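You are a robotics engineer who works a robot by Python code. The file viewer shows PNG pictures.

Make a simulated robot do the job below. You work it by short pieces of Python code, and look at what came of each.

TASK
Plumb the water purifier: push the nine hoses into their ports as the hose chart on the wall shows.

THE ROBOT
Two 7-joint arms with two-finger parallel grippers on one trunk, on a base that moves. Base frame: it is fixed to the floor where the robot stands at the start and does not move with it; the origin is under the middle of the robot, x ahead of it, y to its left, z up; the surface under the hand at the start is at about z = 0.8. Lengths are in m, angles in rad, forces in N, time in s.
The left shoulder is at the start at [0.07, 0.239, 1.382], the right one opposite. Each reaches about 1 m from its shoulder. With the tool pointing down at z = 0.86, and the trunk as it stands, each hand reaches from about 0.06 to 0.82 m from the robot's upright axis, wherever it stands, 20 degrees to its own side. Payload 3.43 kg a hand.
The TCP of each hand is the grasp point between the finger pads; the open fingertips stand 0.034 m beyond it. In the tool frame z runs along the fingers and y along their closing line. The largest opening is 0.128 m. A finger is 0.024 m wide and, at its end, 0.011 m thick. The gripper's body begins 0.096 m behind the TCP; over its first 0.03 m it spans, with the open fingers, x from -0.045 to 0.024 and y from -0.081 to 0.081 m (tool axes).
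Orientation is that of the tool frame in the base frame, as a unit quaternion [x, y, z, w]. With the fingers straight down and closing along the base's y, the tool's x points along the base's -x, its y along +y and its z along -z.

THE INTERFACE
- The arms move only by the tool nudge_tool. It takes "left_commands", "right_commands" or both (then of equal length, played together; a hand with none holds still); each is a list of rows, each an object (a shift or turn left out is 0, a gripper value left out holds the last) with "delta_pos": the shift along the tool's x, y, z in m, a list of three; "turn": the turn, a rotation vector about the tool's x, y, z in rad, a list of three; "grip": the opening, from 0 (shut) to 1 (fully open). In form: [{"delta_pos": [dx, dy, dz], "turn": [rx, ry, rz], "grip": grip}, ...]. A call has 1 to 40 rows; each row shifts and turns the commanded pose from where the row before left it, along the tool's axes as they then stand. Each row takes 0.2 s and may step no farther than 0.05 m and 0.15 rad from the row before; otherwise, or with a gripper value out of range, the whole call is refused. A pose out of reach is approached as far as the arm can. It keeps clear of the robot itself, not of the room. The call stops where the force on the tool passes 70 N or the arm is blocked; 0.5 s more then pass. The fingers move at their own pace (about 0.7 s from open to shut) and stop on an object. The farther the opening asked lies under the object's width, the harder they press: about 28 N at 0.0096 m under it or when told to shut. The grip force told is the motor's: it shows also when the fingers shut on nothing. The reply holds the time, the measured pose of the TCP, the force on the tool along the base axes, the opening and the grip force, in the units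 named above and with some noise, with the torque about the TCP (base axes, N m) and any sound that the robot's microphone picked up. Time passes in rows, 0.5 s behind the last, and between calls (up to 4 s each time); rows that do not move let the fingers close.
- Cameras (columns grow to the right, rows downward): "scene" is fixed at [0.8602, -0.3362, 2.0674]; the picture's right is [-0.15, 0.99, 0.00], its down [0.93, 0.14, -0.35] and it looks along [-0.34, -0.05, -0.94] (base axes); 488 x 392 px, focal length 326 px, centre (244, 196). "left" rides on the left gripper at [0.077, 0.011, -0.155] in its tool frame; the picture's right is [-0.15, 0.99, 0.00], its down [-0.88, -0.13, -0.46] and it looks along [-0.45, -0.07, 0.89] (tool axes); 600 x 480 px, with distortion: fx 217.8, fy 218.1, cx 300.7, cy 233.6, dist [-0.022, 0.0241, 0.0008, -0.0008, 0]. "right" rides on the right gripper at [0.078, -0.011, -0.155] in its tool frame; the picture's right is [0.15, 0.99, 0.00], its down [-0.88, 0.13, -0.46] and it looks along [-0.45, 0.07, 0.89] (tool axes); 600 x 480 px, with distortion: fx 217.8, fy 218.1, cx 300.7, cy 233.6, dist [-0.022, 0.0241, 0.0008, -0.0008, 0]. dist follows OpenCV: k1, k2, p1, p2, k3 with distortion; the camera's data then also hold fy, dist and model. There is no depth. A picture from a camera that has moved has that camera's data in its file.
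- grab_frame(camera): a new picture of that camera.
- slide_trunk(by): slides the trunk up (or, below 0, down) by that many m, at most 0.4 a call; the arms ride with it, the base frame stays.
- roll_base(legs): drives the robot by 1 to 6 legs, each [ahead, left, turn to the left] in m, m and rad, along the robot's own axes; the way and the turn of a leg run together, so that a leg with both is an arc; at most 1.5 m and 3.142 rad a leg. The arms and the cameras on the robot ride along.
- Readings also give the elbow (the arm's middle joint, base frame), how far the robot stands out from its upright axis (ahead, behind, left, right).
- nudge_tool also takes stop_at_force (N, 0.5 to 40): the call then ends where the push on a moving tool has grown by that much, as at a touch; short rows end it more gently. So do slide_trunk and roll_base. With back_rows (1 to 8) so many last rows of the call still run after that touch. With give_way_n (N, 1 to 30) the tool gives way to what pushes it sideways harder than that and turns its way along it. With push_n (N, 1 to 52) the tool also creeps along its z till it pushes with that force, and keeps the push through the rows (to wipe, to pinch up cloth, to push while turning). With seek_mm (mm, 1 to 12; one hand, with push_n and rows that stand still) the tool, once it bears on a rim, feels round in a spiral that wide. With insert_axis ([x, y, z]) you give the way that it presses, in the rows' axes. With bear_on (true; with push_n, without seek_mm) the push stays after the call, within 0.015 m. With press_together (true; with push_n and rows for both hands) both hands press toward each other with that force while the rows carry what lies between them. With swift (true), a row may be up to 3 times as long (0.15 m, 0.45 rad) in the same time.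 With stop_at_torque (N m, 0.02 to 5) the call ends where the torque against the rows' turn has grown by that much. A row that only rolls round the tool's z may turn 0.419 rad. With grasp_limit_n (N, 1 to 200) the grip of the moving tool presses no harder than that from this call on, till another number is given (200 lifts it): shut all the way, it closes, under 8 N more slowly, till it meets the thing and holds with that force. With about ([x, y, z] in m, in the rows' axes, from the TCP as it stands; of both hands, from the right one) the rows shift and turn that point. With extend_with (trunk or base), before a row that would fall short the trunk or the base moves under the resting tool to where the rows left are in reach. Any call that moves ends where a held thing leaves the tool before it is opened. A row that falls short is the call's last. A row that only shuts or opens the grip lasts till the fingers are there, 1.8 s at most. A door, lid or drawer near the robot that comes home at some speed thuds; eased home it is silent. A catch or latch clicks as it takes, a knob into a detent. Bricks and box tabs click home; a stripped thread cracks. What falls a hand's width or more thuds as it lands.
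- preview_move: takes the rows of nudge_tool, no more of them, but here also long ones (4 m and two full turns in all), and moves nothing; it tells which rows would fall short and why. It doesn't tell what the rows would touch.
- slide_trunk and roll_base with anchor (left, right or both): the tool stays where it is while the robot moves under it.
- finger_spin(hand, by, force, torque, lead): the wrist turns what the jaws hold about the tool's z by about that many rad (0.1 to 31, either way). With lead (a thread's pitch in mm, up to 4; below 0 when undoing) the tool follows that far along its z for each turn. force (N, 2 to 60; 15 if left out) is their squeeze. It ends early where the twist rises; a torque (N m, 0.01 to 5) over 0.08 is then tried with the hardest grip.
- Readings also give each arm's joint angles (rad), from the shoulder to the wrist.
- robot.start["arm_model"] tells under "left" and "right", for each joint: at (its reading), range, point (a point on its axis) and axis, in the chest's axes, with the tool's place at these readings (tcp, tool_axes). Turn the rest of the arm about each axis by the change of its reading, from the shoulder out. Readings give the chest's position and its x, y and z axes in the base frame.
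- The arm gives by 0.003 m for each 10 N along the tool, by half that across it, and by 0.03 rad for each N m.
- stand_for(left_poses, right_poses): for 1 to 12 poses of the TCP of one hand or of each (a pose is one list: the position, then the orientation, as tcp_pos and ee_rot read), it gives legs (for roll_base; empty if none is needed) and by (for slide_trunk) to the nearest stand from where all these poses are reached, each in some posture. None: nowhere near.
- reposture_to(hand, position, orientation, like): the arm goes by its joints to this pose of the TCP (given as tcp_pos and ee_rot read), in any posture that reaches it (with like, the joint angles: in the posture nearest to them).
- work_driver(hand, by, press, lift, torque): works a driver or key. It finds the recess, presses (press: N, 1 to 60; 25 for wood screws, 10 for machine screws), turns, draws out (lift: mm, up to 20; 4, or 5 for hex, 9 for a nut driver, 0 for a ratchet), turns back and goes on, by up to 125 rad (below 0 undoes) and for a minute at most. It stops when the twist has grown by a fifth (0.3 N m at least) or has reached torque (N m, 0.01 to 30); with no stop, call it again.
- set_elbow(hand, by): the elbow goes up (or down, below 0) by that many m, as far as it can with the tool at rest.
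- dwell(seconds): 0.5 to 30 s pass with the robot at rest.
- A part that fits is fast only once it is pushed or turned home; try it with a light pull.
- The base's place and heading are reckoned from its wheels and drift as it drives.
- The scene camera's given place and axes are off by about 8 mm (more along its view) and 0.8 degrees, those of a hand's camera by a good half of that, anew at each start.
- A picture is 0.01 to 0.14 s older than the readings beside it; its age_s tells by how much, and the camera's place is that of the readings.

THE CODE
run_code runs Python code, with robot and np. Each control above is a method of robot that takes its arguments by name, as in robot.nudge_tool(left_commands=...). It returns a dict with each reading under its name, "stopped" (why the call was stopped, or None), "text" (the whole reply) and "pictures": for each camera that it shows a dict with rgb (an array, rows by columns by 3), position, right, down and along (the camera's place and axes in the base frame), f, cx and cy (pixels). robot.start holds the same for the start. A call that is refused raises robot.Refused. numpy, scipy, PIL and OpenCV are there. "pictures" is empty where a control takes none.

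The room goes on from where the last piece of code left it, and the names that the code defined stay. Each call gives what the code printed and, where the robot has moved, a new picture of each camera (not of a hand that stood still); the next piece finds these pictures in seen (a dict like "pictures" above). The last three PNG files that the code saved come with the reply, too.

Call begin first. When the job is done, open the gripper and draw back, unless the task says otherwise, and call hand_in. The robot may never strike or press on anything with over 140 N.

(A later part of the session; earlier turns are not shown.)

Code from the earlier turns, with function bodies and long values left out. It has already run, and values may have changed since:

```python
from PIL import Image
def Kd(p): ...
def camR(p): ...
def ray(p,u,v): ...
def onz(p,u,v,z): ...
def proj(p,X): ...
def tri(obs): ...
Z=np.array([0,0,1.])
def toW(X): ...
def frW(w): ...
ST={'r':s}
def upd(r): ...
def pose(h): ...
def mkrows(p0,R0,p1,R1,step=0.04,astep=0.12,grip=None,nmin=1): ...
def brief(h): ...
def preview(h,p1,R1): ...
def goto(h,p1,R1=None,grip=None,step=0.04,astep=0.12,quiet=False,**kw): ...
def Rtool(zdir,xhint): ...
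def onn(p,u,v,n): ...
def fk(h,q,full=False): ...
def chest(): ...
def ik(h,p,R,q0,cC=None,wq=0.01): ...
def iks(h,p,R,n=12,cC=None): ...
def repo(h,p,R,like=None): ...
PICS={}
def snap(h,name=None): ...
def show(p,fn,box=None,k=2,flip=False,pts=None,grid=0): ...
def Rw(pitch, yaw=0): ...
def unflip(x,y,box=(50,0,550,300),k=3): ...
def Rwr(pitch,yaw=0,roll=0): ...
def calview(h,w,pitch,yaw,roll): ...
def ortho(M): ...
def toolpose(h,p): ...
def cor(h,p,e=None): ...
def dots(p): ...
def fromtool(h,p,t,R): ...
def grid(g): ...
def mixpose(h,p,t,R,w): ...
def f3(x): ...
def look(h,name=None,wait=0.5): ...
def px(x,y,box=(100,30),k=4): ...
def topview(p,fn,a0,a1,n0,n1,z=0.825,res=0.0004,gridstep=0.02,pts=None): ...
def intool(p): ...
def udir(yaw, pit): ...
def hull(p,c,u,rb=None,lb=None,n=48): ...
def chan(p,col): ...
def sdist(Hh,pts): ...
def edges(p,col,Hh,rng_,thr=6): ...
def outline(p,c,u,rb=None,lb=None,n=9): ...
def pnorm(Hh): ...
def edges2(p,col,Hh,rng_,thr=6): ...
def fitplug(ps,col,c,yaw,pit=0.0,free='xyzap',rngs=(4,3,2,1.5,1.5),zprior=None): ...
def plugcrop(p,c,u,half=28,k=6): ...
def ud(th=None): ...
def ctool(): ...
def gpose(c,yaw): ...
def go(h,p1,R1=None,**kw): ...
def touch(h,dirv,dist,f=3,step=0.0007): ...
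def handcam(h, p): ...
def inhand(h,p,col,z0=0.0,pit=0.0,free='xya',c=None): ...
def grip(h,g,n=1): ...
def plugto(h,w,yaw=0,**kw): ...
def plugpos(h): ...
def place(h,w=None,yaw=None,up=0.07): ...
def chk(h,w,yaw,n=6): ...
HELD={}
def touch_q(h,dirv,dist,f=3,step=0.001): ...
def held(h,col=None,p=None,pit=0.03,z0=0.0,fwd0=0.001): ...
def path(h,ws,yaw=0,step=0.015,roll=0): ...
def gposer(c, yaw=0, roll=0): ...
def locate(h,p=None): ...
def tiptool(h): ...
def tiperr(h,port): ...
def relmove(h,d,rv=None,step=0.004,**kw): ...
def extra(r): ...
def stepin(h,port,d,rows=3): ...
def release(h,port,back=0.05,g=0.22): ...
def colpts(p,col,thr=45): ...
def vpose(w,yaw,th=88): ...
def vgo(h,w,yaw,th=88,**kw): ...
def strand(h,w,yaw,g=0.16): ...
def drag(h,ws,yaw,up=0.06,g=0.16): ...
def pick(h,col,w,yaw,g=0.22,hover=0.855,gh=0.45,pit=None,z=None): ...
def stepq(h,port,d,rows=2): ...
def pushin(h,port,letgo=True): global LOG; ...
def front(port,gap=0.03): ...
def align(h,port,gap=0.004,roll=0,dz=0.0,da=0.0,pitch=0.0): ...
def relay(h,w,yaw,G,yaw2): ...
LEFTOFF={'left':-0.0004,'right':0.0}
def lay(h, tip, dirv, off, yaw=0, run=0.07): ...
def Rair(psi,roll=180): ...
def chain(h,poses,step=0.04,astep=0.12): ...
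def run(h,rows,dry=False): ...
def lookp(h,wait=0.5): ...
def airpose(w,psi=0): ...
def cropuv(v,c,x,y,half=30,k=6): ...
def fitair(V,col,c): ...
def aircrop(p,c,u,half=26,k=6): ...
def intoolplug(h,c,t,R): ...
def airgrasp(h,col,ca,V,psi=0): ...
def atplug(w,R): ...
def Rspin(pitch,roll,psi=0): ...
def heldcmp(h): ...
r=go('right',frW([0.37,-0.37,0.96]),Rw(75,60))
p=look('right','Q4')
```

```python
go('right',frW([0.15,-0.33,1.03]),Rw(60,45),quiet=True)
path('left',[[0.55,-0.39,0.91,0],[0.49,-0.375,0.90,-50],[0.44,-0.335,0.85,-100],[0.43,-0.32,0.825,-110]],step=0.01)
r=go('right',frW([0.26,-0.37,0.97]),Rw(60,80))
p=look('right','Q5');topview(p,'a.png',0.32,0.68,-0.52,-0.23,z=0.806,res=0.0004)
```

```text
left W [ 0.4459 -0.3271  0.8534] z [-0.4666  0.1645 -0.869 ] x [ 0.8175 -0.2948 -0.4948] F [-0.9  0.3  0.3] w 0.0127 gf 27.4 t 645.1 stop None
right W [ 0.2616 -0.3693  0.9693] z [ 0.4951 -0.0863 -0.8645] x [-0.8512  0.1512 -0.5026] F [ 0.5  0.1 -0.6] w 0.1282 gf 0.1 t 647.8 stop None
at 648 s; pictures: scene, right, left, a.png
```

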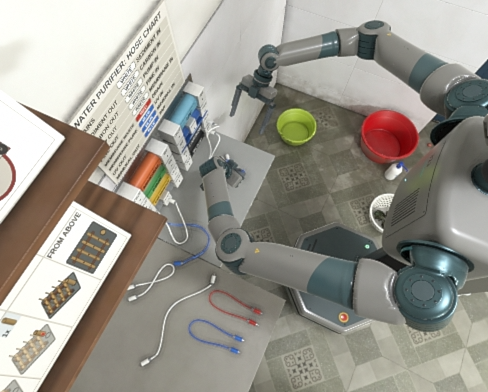

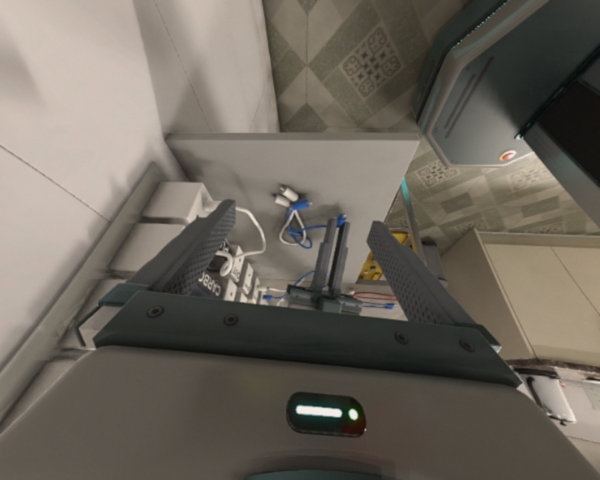

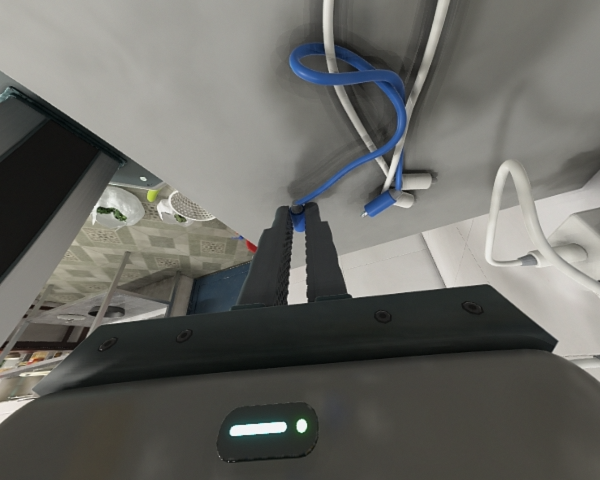

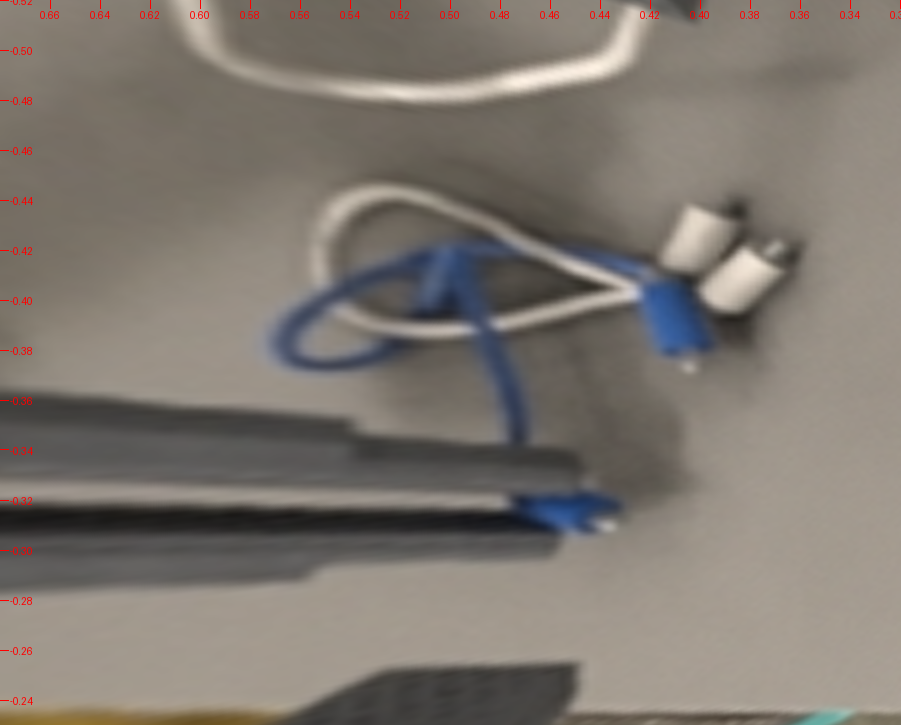

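```python
p=look('left');show(p,'a.png',(270,0,470,235),5,True)
show(PICS['Q5'],'b.png',(260,170,360,260),9,True)
```

```text
at 649 s; pictures: scene, a.png, b.png
```

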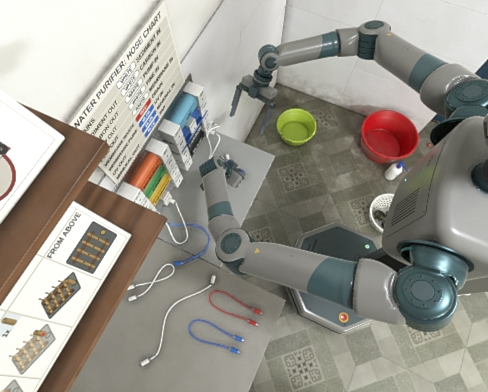

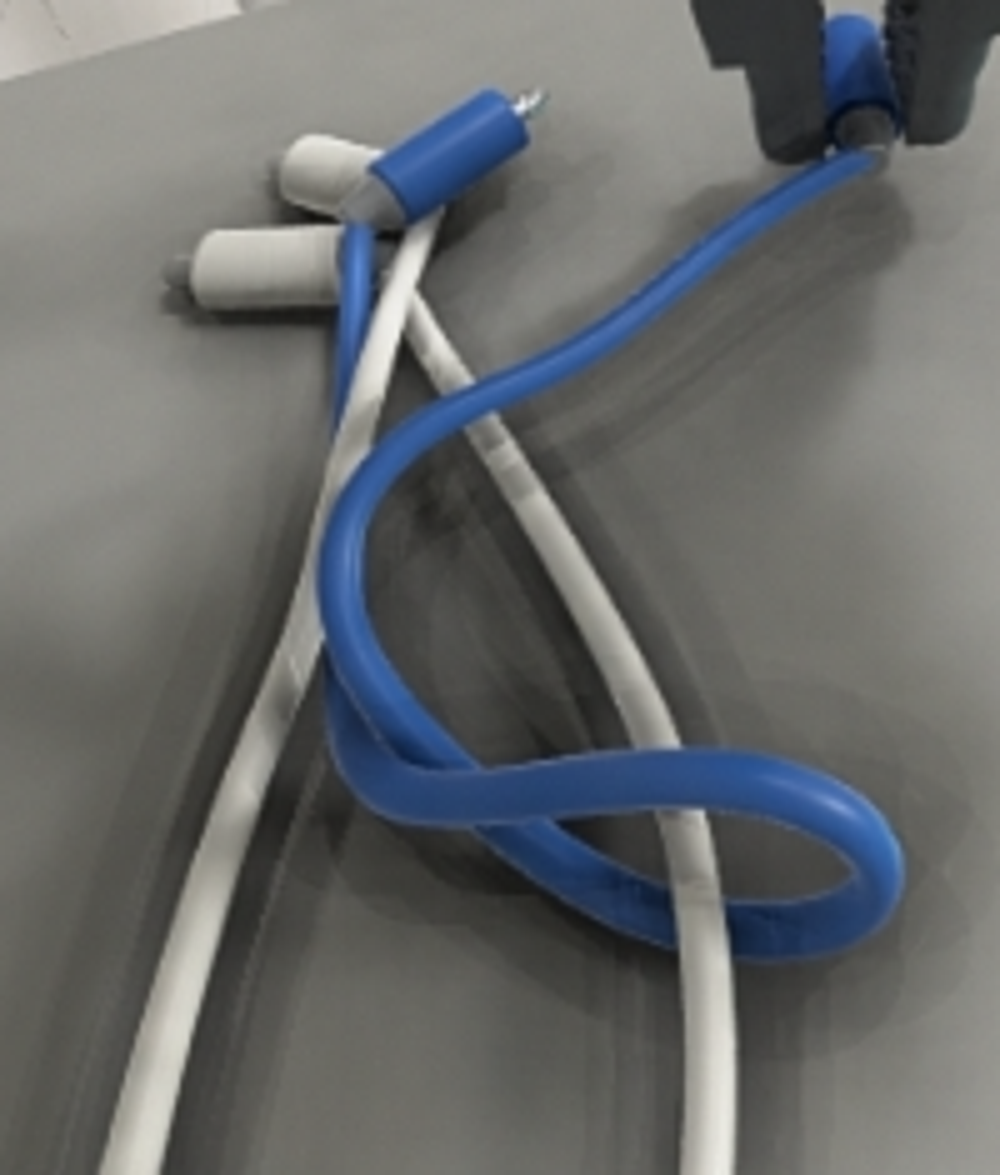

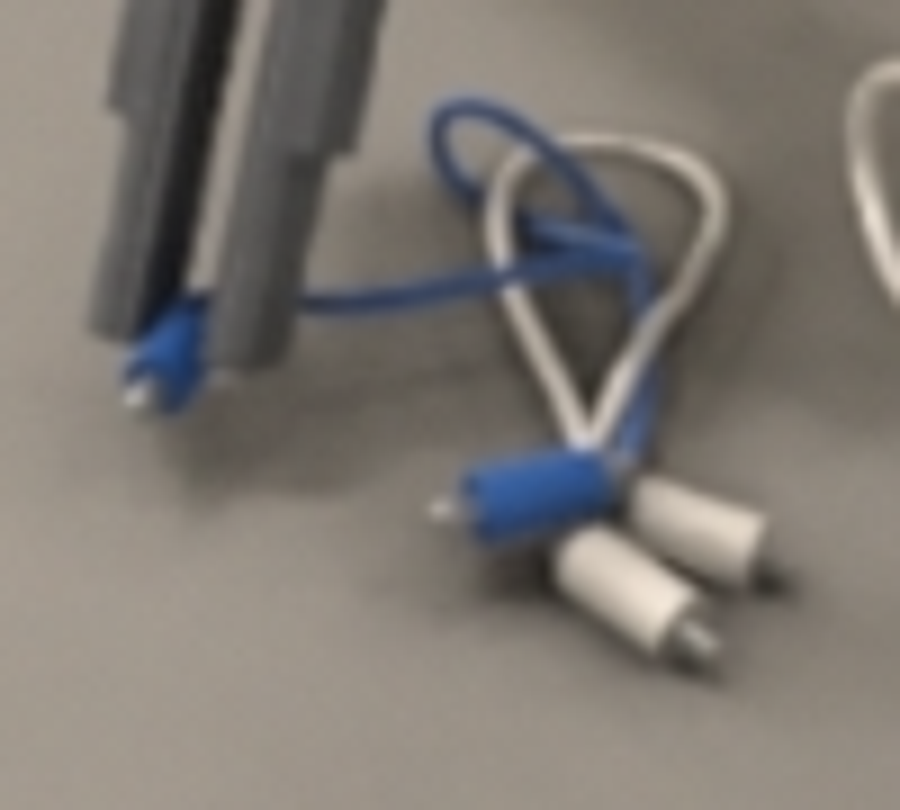

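```python
place('left');HELD.pop('left',None)
go('right',frW([0.18,-0.35,0.98]),Rw(55,75),quiet=True)
vgo('left',[0.52,-0.38,0.90],-40,grip=0.7,quiet=True)
vgo('left',[0.55,-0.42,0.87],0,quiet=True)
p=look('left','Q6');topview(p,'a.png',0.35,0.65,-0.5,-0.26,z=0.804,res=0.0004)
```

```text
left W [ 0.4449 -0.3267  0.836 ] z [-0.4698  0.1735 -0.8656] x [ 0.8156 -0.29   -0.5008] F [-0.3  0.5  1.6] w 0.0127 gf 27.9 t 651.9 stop stopped in row 9 (left hand): the force on the tool changed by as much as was asked; the commanded pose now lies on the row's line, as far along as the tool got
down at (array([ 0.4289, -0.3209,  0.8066]), np.float64(-109.74620846314666))
at 661 s; pictures: scene, right, left, a.png
```

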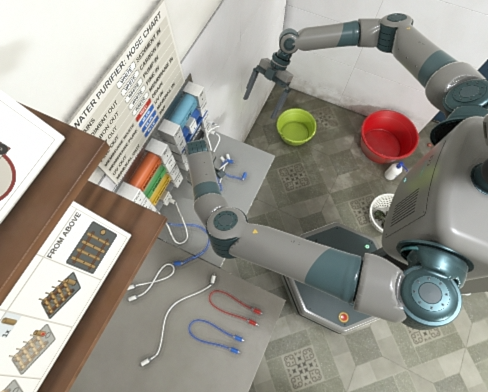

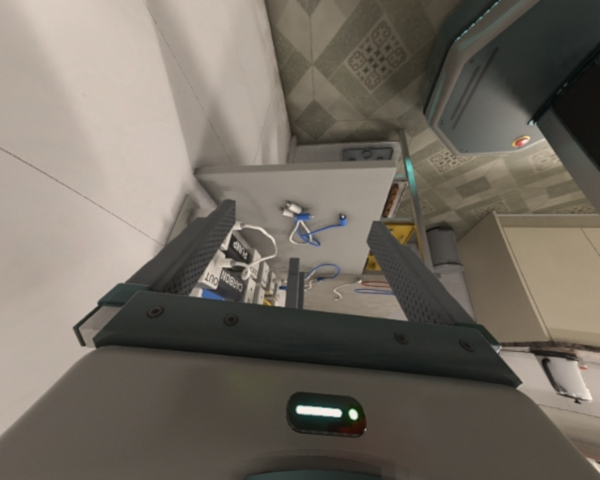

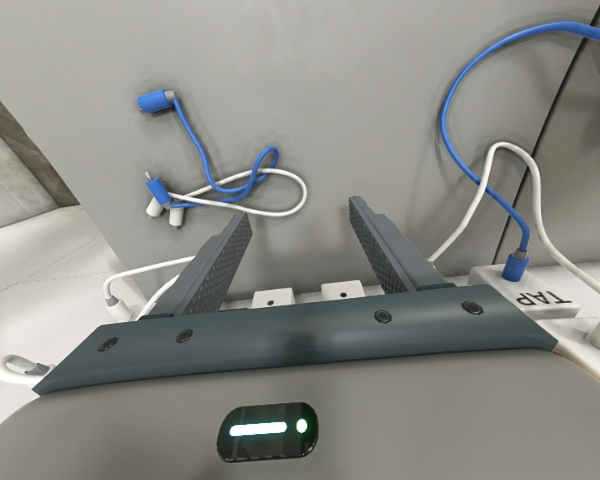

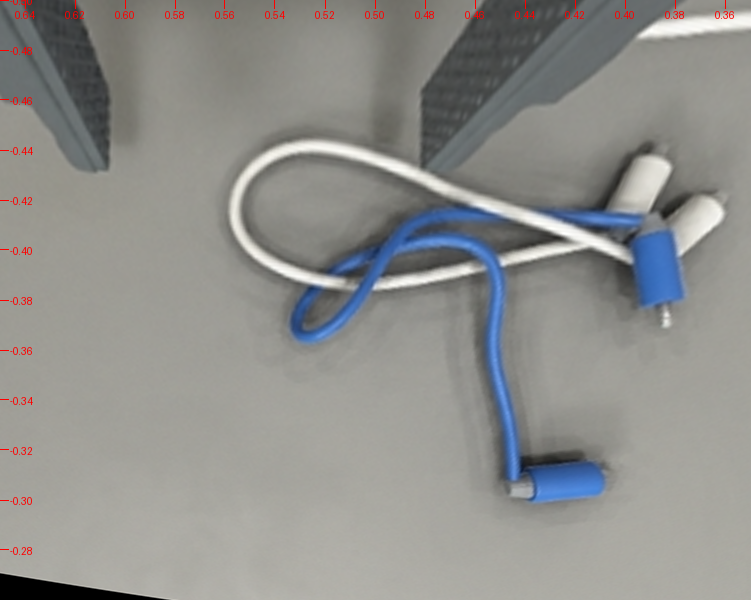

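```python
strand('left',[0.556,-0.414],0,g=0.17)
for w in ([0.58,-0.41,0.815],[0.63,-0.40,0.86]): vgo('left',w,0,step=0.007,quiet=True)
r=go('right',frW([0.36,-0.35,0.96]),Rw(65,70),quiet=True)
p=look('right','Q7');show(p,'a.png',(230,130,400,290),6,True)
```

```text
left W [ 0.5563 -0.414   0.8346] z [-0.0033 -0.0348 -0.9994] x [ 0.0046  0.9994 -0.0348] F [-0.4 -0.3  0.3] w 0.0043 gf 10.9 t 667.6 stop None
at 674 s; pictures: scene, right, left, a.png
```

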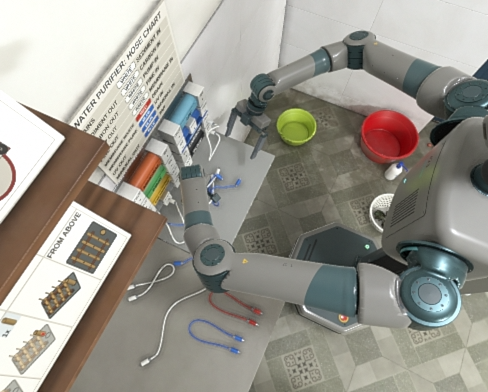

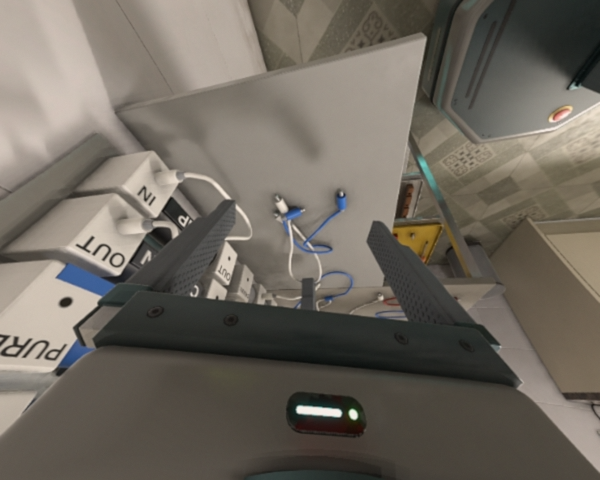

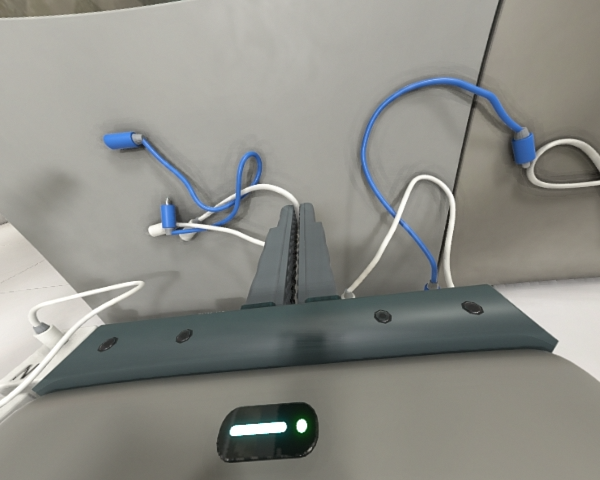

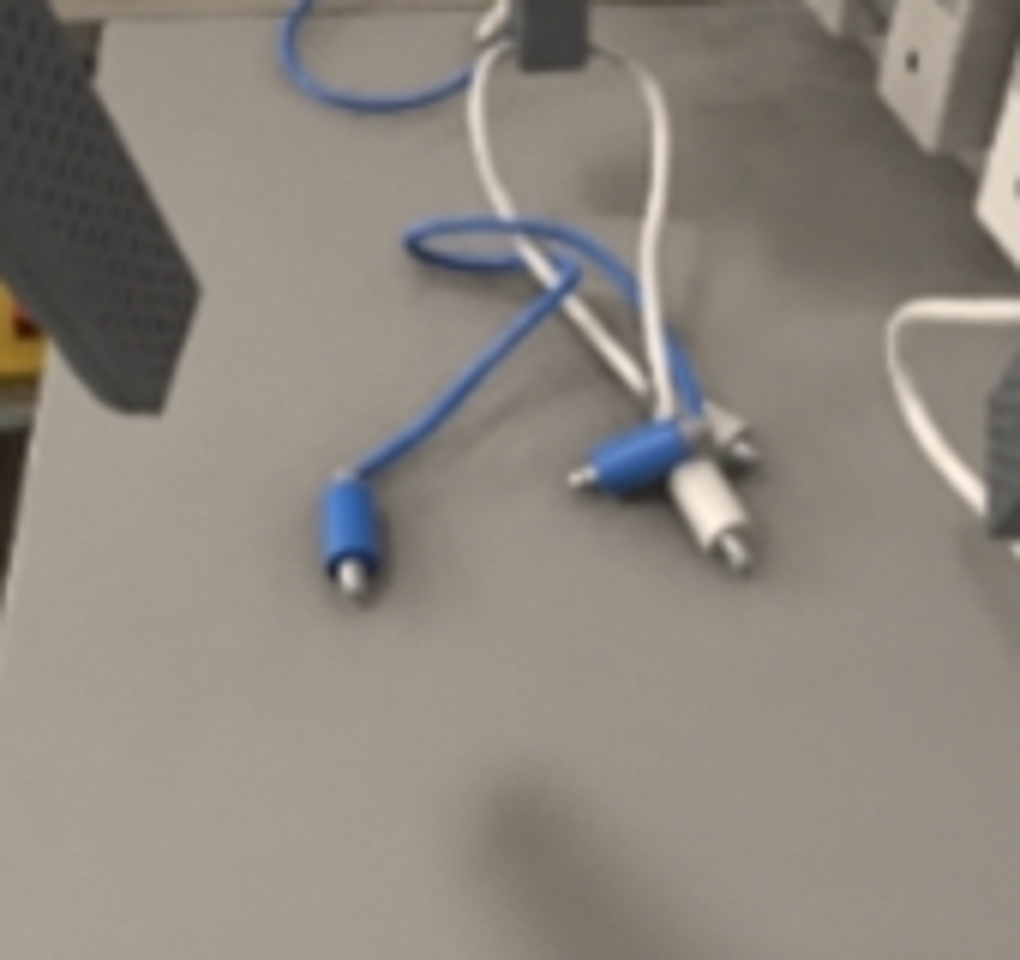

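```python
ims=[]
for w in ([0.60,-0.40,0.93],[0.575,-0.40,0.99]):
    vgo('left',w,0,step=0.006,quiet=True);p=look('right',wait=1.0);ims.append(np.array(show(p,'a.png',(250,180,370,300),6,True)))
Image.fromarray(np.hstack(ims)).save('a.png')
```

```text
at 682 s; pictures: scene, left, a.png
```

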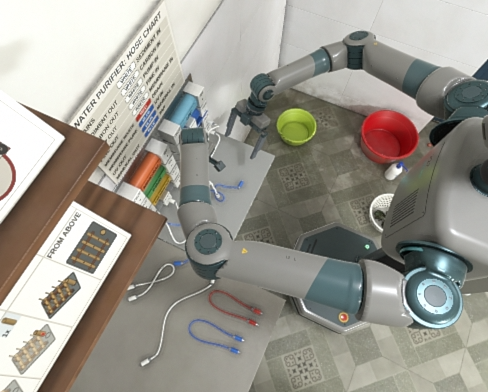

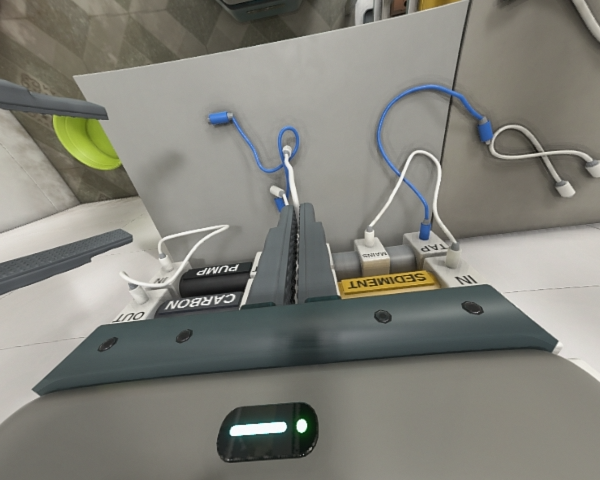

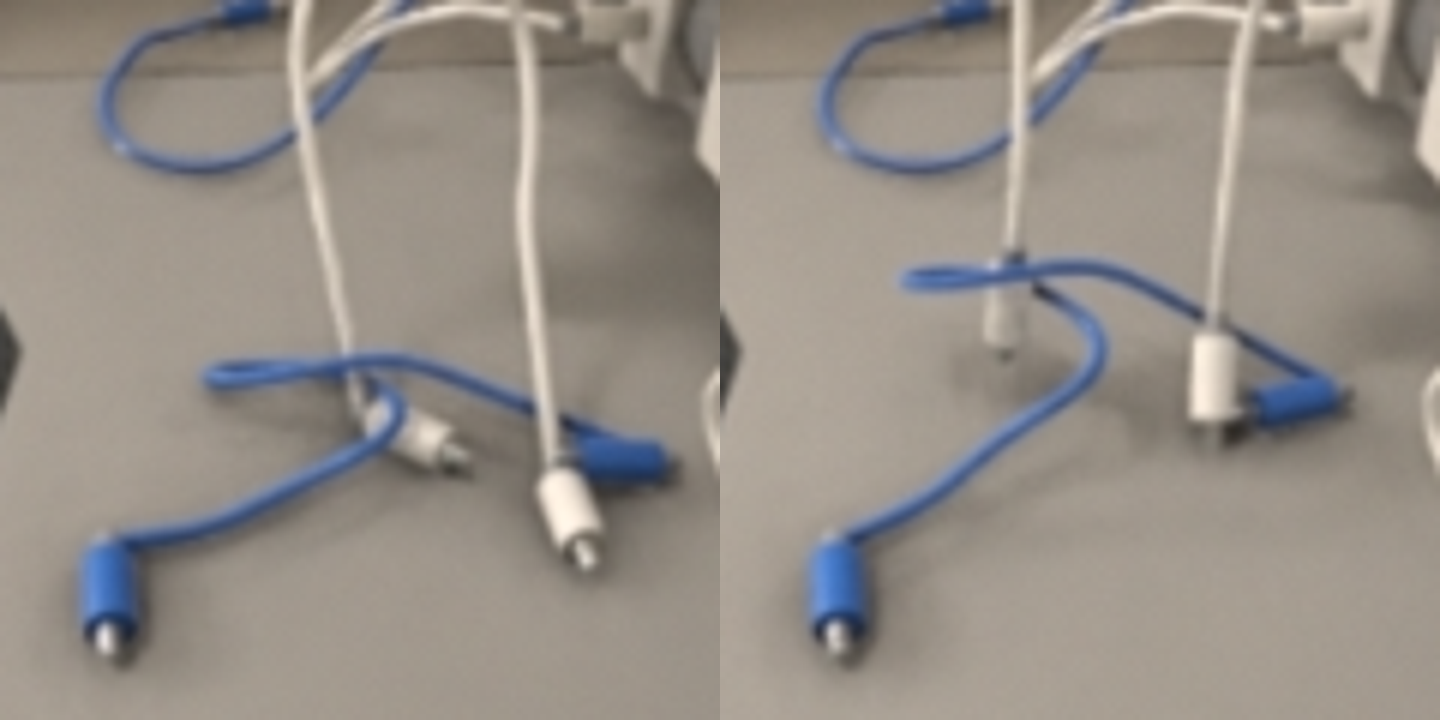

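```python
ims=[]
for w in ([0.575,-0.385,1.0],[0.575,-0.375,1.04]):
    vgo('left',w,0,step=0.005,quiet=True);p=look('right',wait=1.0);ims.append(np.array(show(p,'a.png',(250,180,370,300),5,True)))
Image.fromarray(np.hstack(ims)).save('a.png')
```

```text
at 688 s; pictures: scene, left, a.png
```

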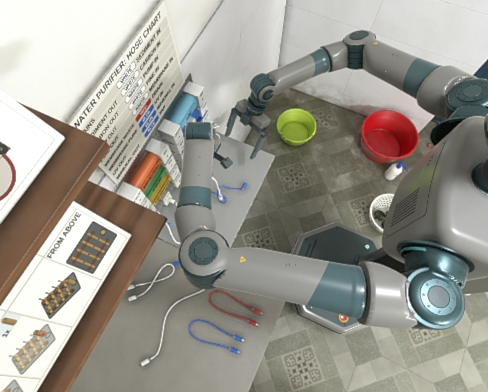

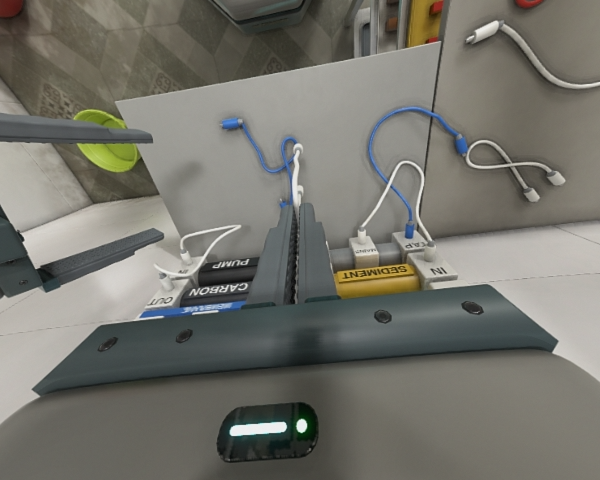

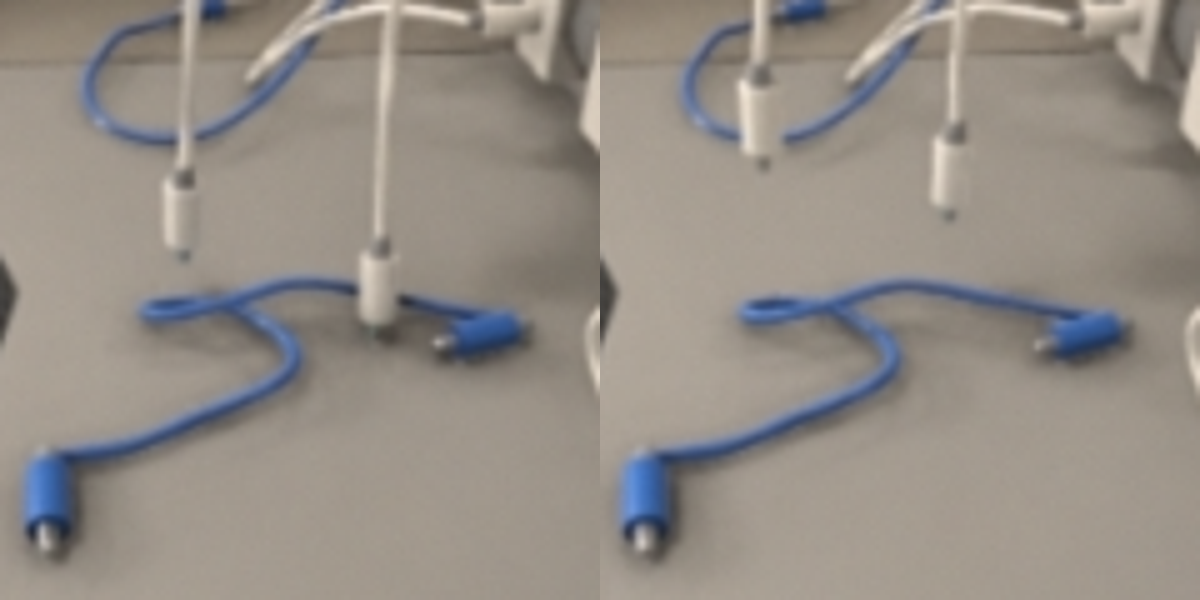

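```python
go('right',frW([0.25,-0.33,1.0]),Rw(60,45),quiet=True)
for w,y in (([0.70,-0.29,1.07],0),([0.86,-0.23,1.06],0),([1.05,-0.20,1.04],-45),([1.18,-0.20,1.03],-90)):
    r=vgo('left',w,y,step=0.012,astep=0.06,quiet=True)
print(r['left_joint angles']);upd(robot.dwell(seconds=2))
drag('left',[[1.18,-0.20,0.995],[1.18,-0.17,0.975],[1.18,-0.12,0.935],[1.18,-0.07,0.87],[1.18,-0.03,0.806]],-90,up=0.1)
plugto('left',[1.1,-0.2,0.97],0,grip=1.0)
p=look('left','Q8');topview(p,'a.png',0.8,1.35,-0.36,0.03,z=0.806,res=0.0006)
```

```text
[1.445, 1.412, -1.641, 1.463, 1.609, -1.37, -1.531]
left W [ 1.1015 -0.1843  0.9978] z [ 0.0059 -0.5059 -0.8626] x [-0.0049  0.8625 -0.506 ] F [ 0.1 -0.8 -0.9] w 0.1276 gf 0.0 t 722.3 stop None
at 723 s; pictures: scene, right, left, a.png
```

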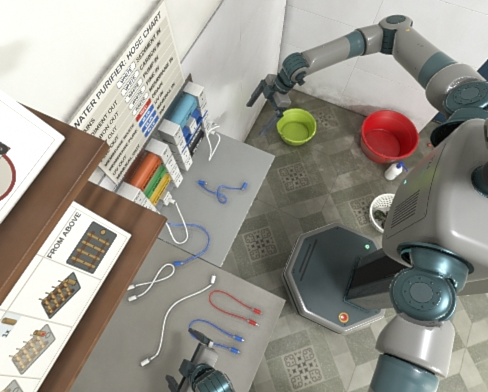

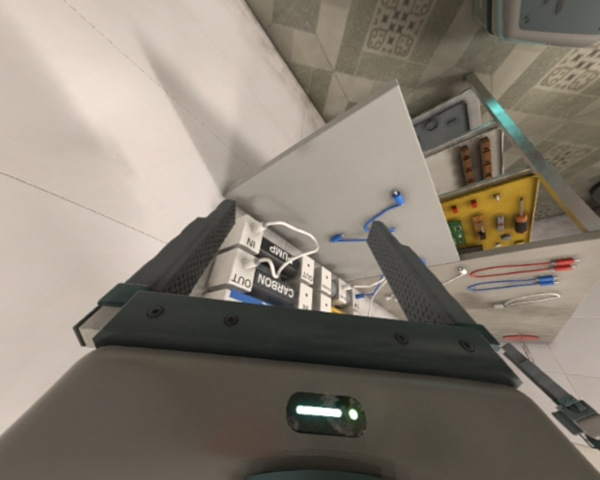

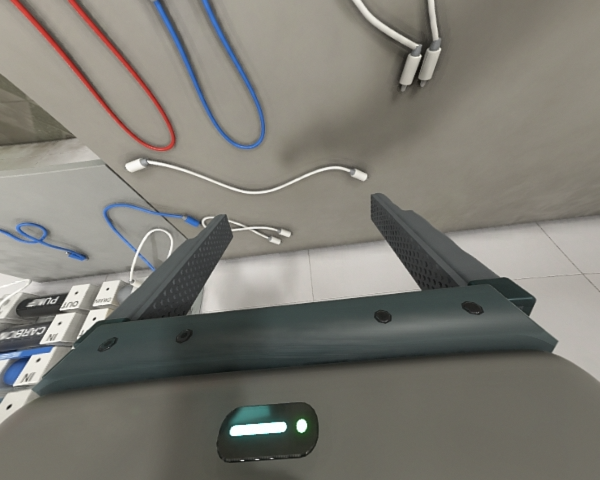

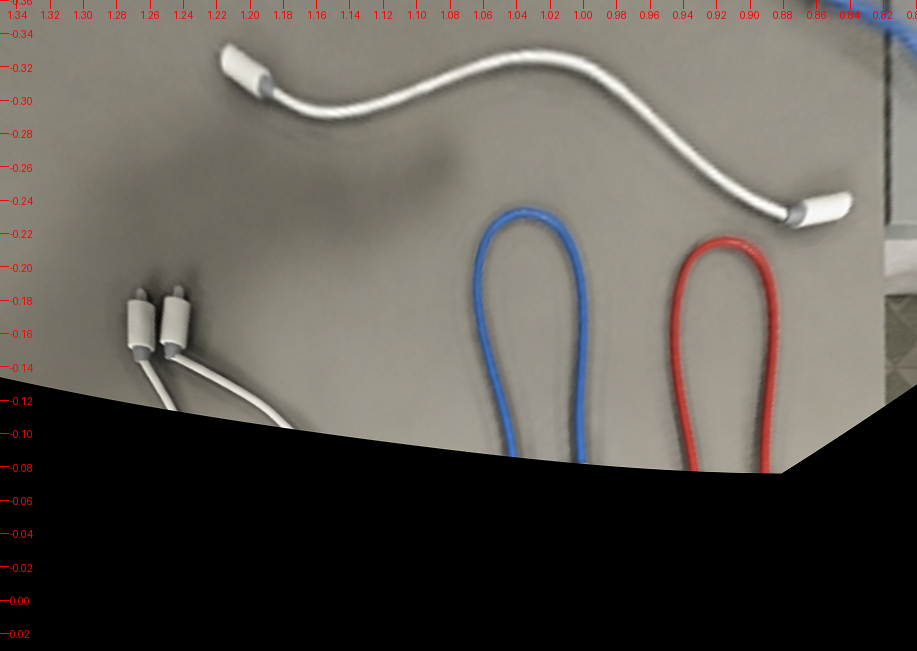

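```python
path('left',[[0.85,-0.25,1.0,0],[0.55,-0.38,0.98,-10]],step=0.04)
p=look('left','Q9');topview(p,'a.png',0.35,0.70,-0.52,-0.24,z=0.806,res=0.0005)
```

```text
left W [ 0.5516 -0.3612  1.01  ] z [-0.0877 -0.489  -0.8679] x [ 0.1508  0.8547 -0.4968] F [ 0.3  0.7 -0.2] w 0.1276 gf 0.1 t 727.4 stop None
at 728 s; pictures: scene, left, a.png
```

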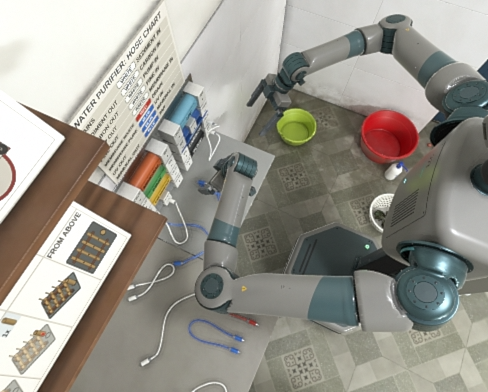

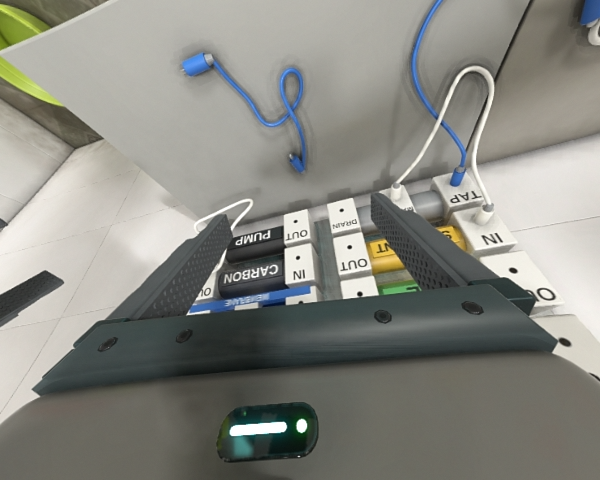

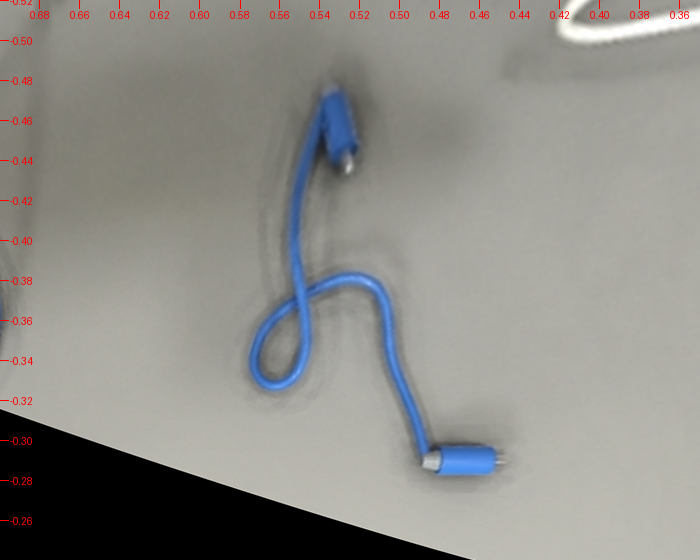

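```python
plugto('left',[0.50,-0.31,0.92],-60,grip=0.45,quiet=True)
if pick('left','b',np.array([0.466,-0.291]),-90):
    HELD['left']['left']=LEFTOFF['left']
    path('left',[[0.49,-0.32,0.90,-70],[0.52,-0.39,1.05,-20],[0.53,-0.42,1.15,0],[0.54,-0.41,1.28,0]],step=0.012)
    rows=chain('right',[airpose([0.36,-0.33,0.95],90)],0.04,0.12);print(run('right',rows,True));run('right',rows)
    print(ST['r']['right_joint angles'],toW(ST['r']['right_elbow']))
```

```text
seen [ 0.4708 -0.2891  0.8065] -89.9 0.28 51
seen [ 0.4709 -0.2895  0.8065] -90.1 0.32 50
touch z 0.8056 left -0.5 fwd -0.3 yaw 0.7 0.27 45 True
left W [ 0.4871 -0.2899  0.8501] z [-0.4989  0.0043 -0.8666] x [ 0.8666 -0.0008 -0.4989] F [-0.8  0.2 -1.4] w 0.0131 gf 28.0 t 738.9 stop None
held left -0.5 fwd -0.6 0.2 32
left W [ 0.5422 -0.3917  1.309 ] z [-0.0037 -0.4967 -0.8679] x [ 0.0024  0.8679 -0.4967] F [-0.1  1.  -1.1] w 0.0131 gf 28.0 t 749.4 stop None
every row is in reach
[0.77, 0.749, -0.995, 1.337, 2.091, -1.084, 1.674] [ 0.0052 -0.0184  1.1557]
at 754 s; pictures: scene, right, left, pick.png
```

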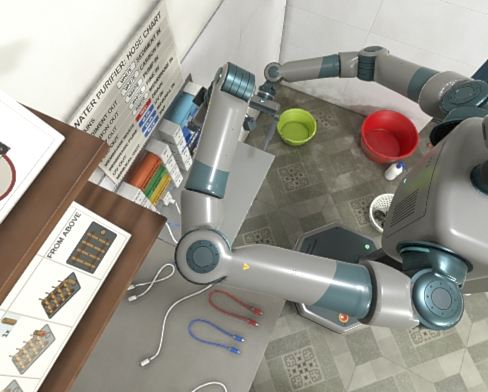

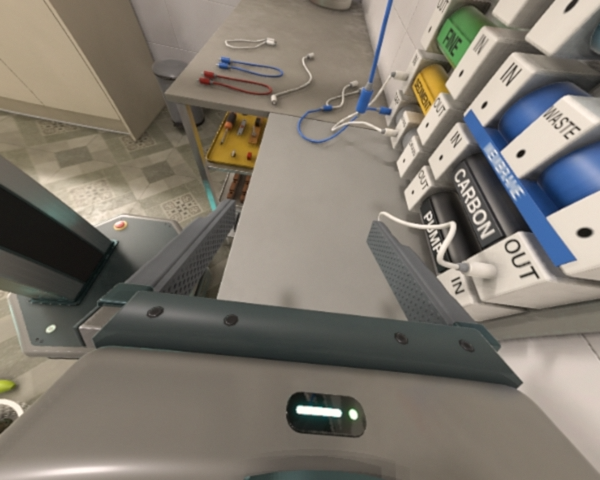

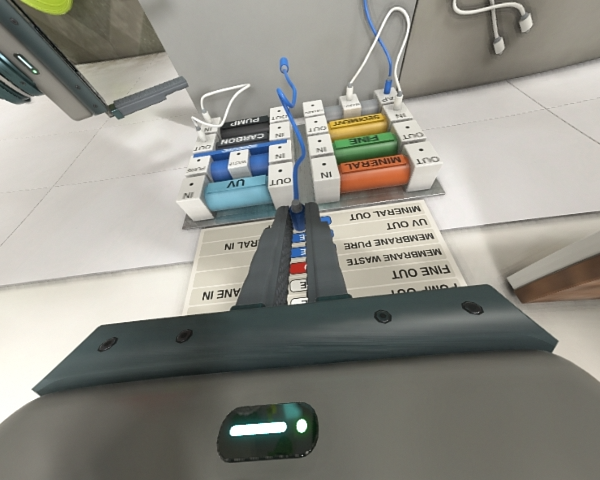

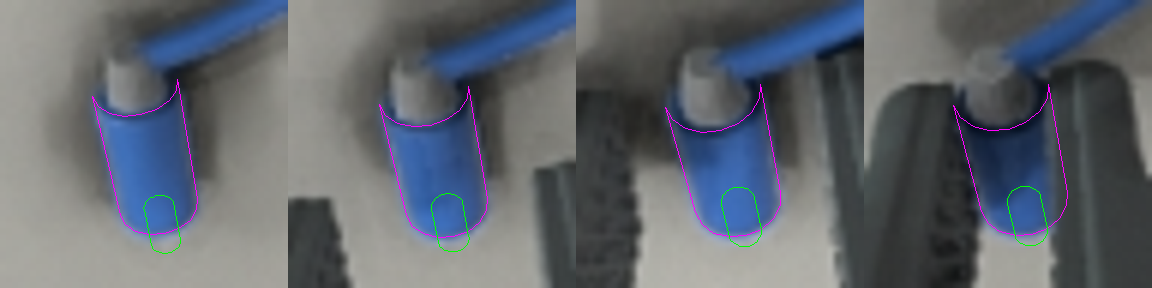

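```python
pl=look('left',wait=0);pr=look('right',wait=0)
X_,e=tri([(pr,365,99),(pl,284,66)]);print(toW(X_),e);off=toW(X_)-plugpos('left')[0]
tg=np.array([0.53,-0.34,0.95]);path('left',[tg-off],step=0.012);upd(robot.dwell(seconds=2))
def airviews(h,cg,psi):
    f=toW(udir(np.radians(psi),0));side=np.array([0,1,0.]);V=[]
    for d in (-f*0.06+side*0.11,-f*0.07-side*0.04+[0,0,-0.03],-f*0.06):
        go(h,*airpose(cg+d,psi),quiet=True,grip=0.45,step=0.03);V.append(lookp(h))
    print([v['nd'] for v in V]);Image.fromarray(np.hstack([plugcrop(v,frW(cg),-Z,30,6) for v in V])).save('a.png');return V
cg=plugpos('left')[0]+off;V=airviews('right',cg,90)
```

```text
[ 0.5386 -0.3924  0.9883] [0.0007, 0.0007]
left W [ 0.5334 -0.3395  1.2699] z [ 0.0032 -0.4973 -0.8676] x [-0.0061  0.8675 -0.4973] F [0.8 0.7 0.3] w 0.0131 gf 28.3 t 756.0 stop None
[4, 6, 6]
at 764 s; pictures: scene, right, left, a.png
```

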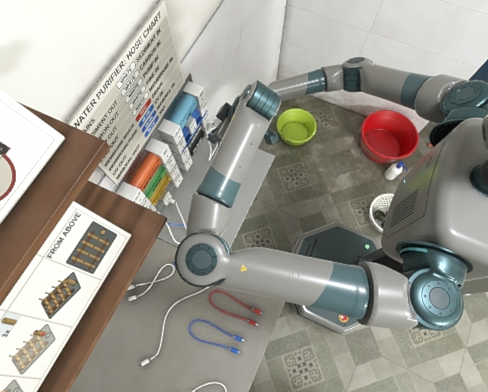

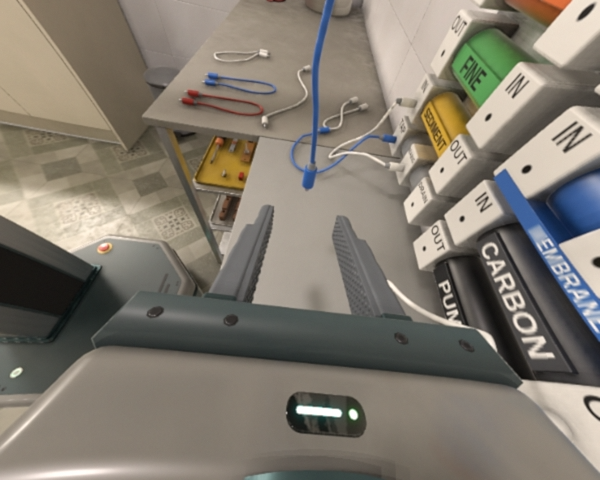

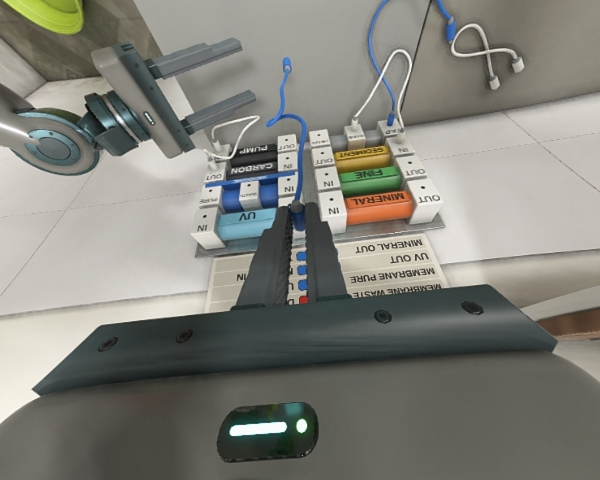

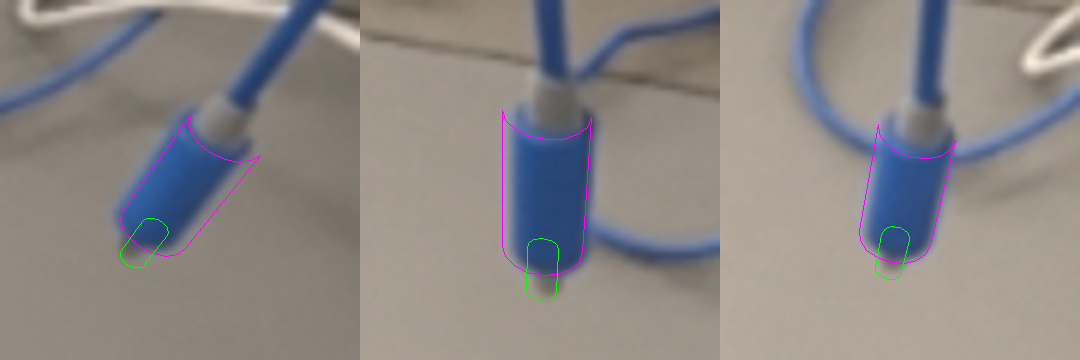

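```python
ca,ua=fitair(V,'b',frW(cg))
if airgrasp('right','b',ca,V,90):
    run('right',chain('right',[airpose([0.45,-0.35,1.0],90)],0.02))
    path('left',[[0.60,-0.38,1.13]],step=0.02)
    rows=chain('right',[airpose([0.39,-0.36,1.0],90),gposer(frW([0.37,-0.39,1.01]),0)],0.02,0.1);print(run('right',rows,True));run('right',rows);brief('right')
    Image.fromarray(np.hstack([heldcmp('left'),heldcmp('right')])).save('a.png')
```

```text
air [ 0.534  -0.3404  0.9467] tilt a,n [ 0.9 -0.3] -0.22 0.04 157
{'fwd': -1.8, 'up': 0.9, 'left': 0.9} 6
{'fwd': -0.8, 'up': 1.4, 'left': 0.1} 6
{'fwd': 0.9, 'up': 2.7, 'left': -0.1} 6
air [ 0.534  -0.3404  0.9468] tilt a,n [ 1.1 -0.2] -0.25 0.18 208
right W [ 0.5069 -0.3414  0.9663] z [ 0.8656 -0.0011 -0.5007] x [ 0.5007 -0.0041  0.8656] F [ 0.5  0.1 -0.7] w 0.0127 gf 28.2 t 770.2 stop None
{'fwd': 0.9, 'up': 2.6}
left W [ 0.5998 -0.3653  1.1599] z [-0.0057 -0.5061 -0.8625] x [-0.0006  0.8625 -0.5061] F [-0.8  0.4 -0.4] w 0.0131 gf 27.9 t 775.1 stop None
every row is in reach
right W [ 0.3692 -0.3713  1.0419] z [ 0.0025 -0.496  -0.8683] x [ 0.0012  0.8683 -0.496 ] F [-0.2 -0.2  0. ] w 0.0127 gf 28.0 t 780.6 stop None
at 781 s; pictures: scene, right, left, pick.png, a.png
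```

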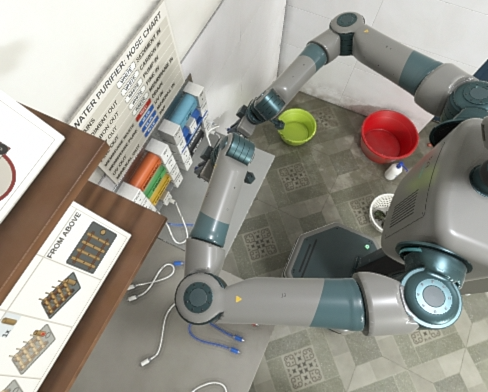

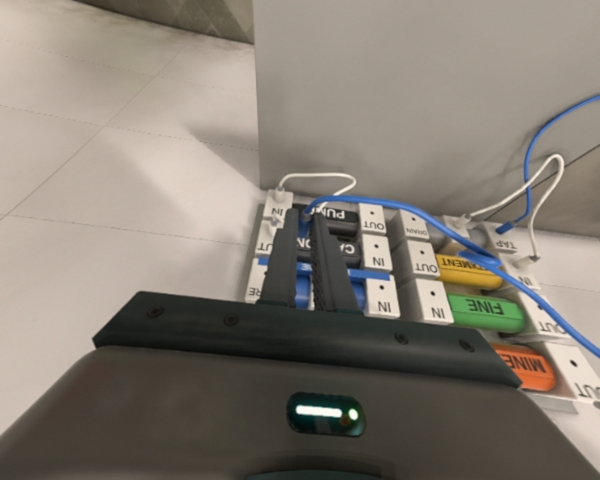

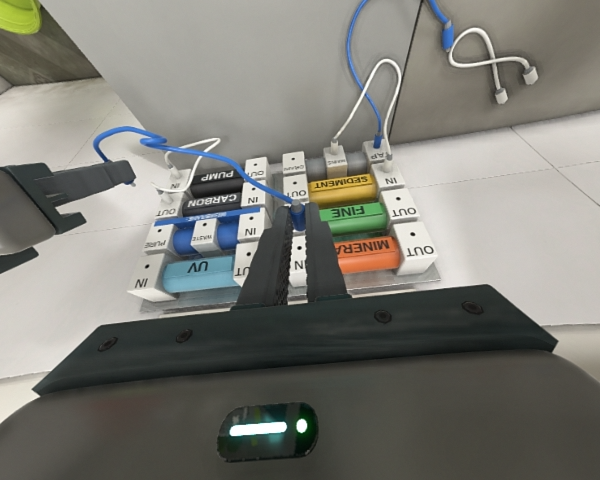

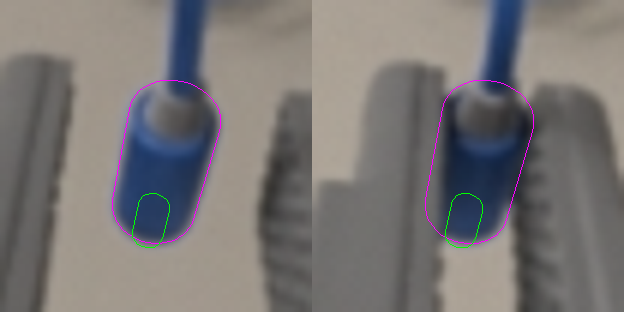

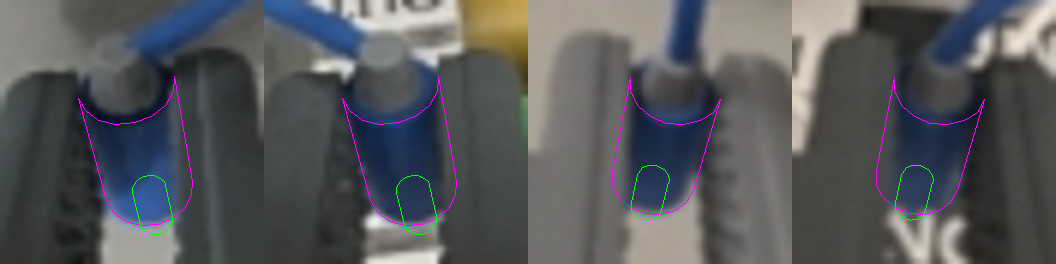

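```python
path('left',[[0.565,-0.42,1.10]],step=0.02)
path('right',[front('PURE')],step=0.02)
align('right','PURE');ok=pushin('right','PURE');print(ok)
if ok:
    path('right',[[0.32,-0.41,1.12],[0.08,-0.36,1.10]],step=0.03)
    path('left',[[0.45,-0.41,1.10,0,10],front('UV_IN')+[0,10]],step=0.02)
    align('left','UV_IN',roll=10);print(pushin('left','UV_IN'))
```

```text
left W [ 0.5654 -0.4021  1.1288] z [ 0.0052 -0.4983 -0.867 ] x [ 0.0036  0.867  -0.4983] F [ 0.1  0.3 -0.2] w 0.0131 gf 27.6 t 781.7 stop None
right W [ 0.3356 -0.4449  1.0477] z [-0.0038 -0.5075 -0.8617] x [-0.0013  0.8617 -0.5075] F [-0.4 -0.8 -0.1] w 0.0127 gf 28.2 t 783.3 stop None
  align [([0.4, 28.6, 3.5], 6), ([0.1, 3.9, 0.5], 7)]
  first touch [ 0.5 -3.2  0.3] [ 0.7 -0.8 -0.3] []
  push [(np.float64(-3.1), [2.0, 2.0, 1.0]), (np.float64(-3.6), [1.0, 8.0, 2.0]), (np.float64(-4.0), [0.0, 10.0, 2.0]), (np.float64(-4.6), [1.0, 11.0, 1.0]), (np.float64(-7.0), [0.0, 9.0, 2.0]), (np.float64(-7.8), [-0.0, 8.0, 2.0], ['heard: snap']), (np.float64(-8.7), [1.0, 12.0, 2.0]), (np.float64(-8.8), [0.0, 14.0, 2.0])]
  pull [(np.float64(-9.0), [1.0, 4.0, -1.0]), (np.float64(-8.8), [1.0, -3.0, -2.0])] True
  again [(np.float64(-8.5), [1.0, 3.0, -2.0]), (np.float64(-8.8), [2.0, 8.0, 0.0])]
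True
right W [ 0.079  -0.3416  1.13  ] z [-0.0018 -0.4992 -0.8665] x [-0.0029  0.8665 -0.4992] F [-0.1  0.9  0.4] w 0.0289 gf 0.1 t 806.2 stop None
left W [ 0.3401 -0.4464  1.1157] z [-0.1494 -0.4994 -0.8534] x [-0.0868  0.8664 -0.4918] F [ 0.7 -0.2 -0.3] w 0.0131 gf 28.3 t 809.4 stop None
  align [([0.1, 29.8, -0.5], 8), ([1.9, 3.8, 0.2], 6), ([1.0, 3.6, -0.2], 6), ([-0.1, 4.3, -0.7], 7), ([0.2, 3.9, -0.0], 6)]
  first touch [ 0.4 -3.7  0.2] [ 0.4  0.2 -0.4] []
  push [(np.float64(-3.4), [2.0, 5.0, -0.0]), (np.float64(-3.6), [3.0, 7.0, -1.0]), (np.float64(-4.4), [4.0, 9.0, -1.0]), (np.float64(-5.0), [2.0, 9.0, -3.0]), (np.float64(-7.5), [2.0, 10.0, 0.0]), (np.float64(-9.1), [4.0, 9.0, -1.0], ['heard: snap']), (np.float64(-9.3), [4.0, 13.0, -2.0]), (np.float64(-9.3), [1.0, 15.0, -2.0])]
  pull [(np.float64(-9.4), [-2.0, -1.0, -2.0]), (np.float64(-9.4), [-3.0, -3.0, -2.0])] True
  again [(np.float64(-9.4), [-2.0, 0.0, -2.0]), (np.float64(-9.4), [-1.0, 4.0, -1.0]), (np.float64(-9.3), [1.0, 9.0, -1.0])]
True
at 833 s; pictures: scene, right, left
```

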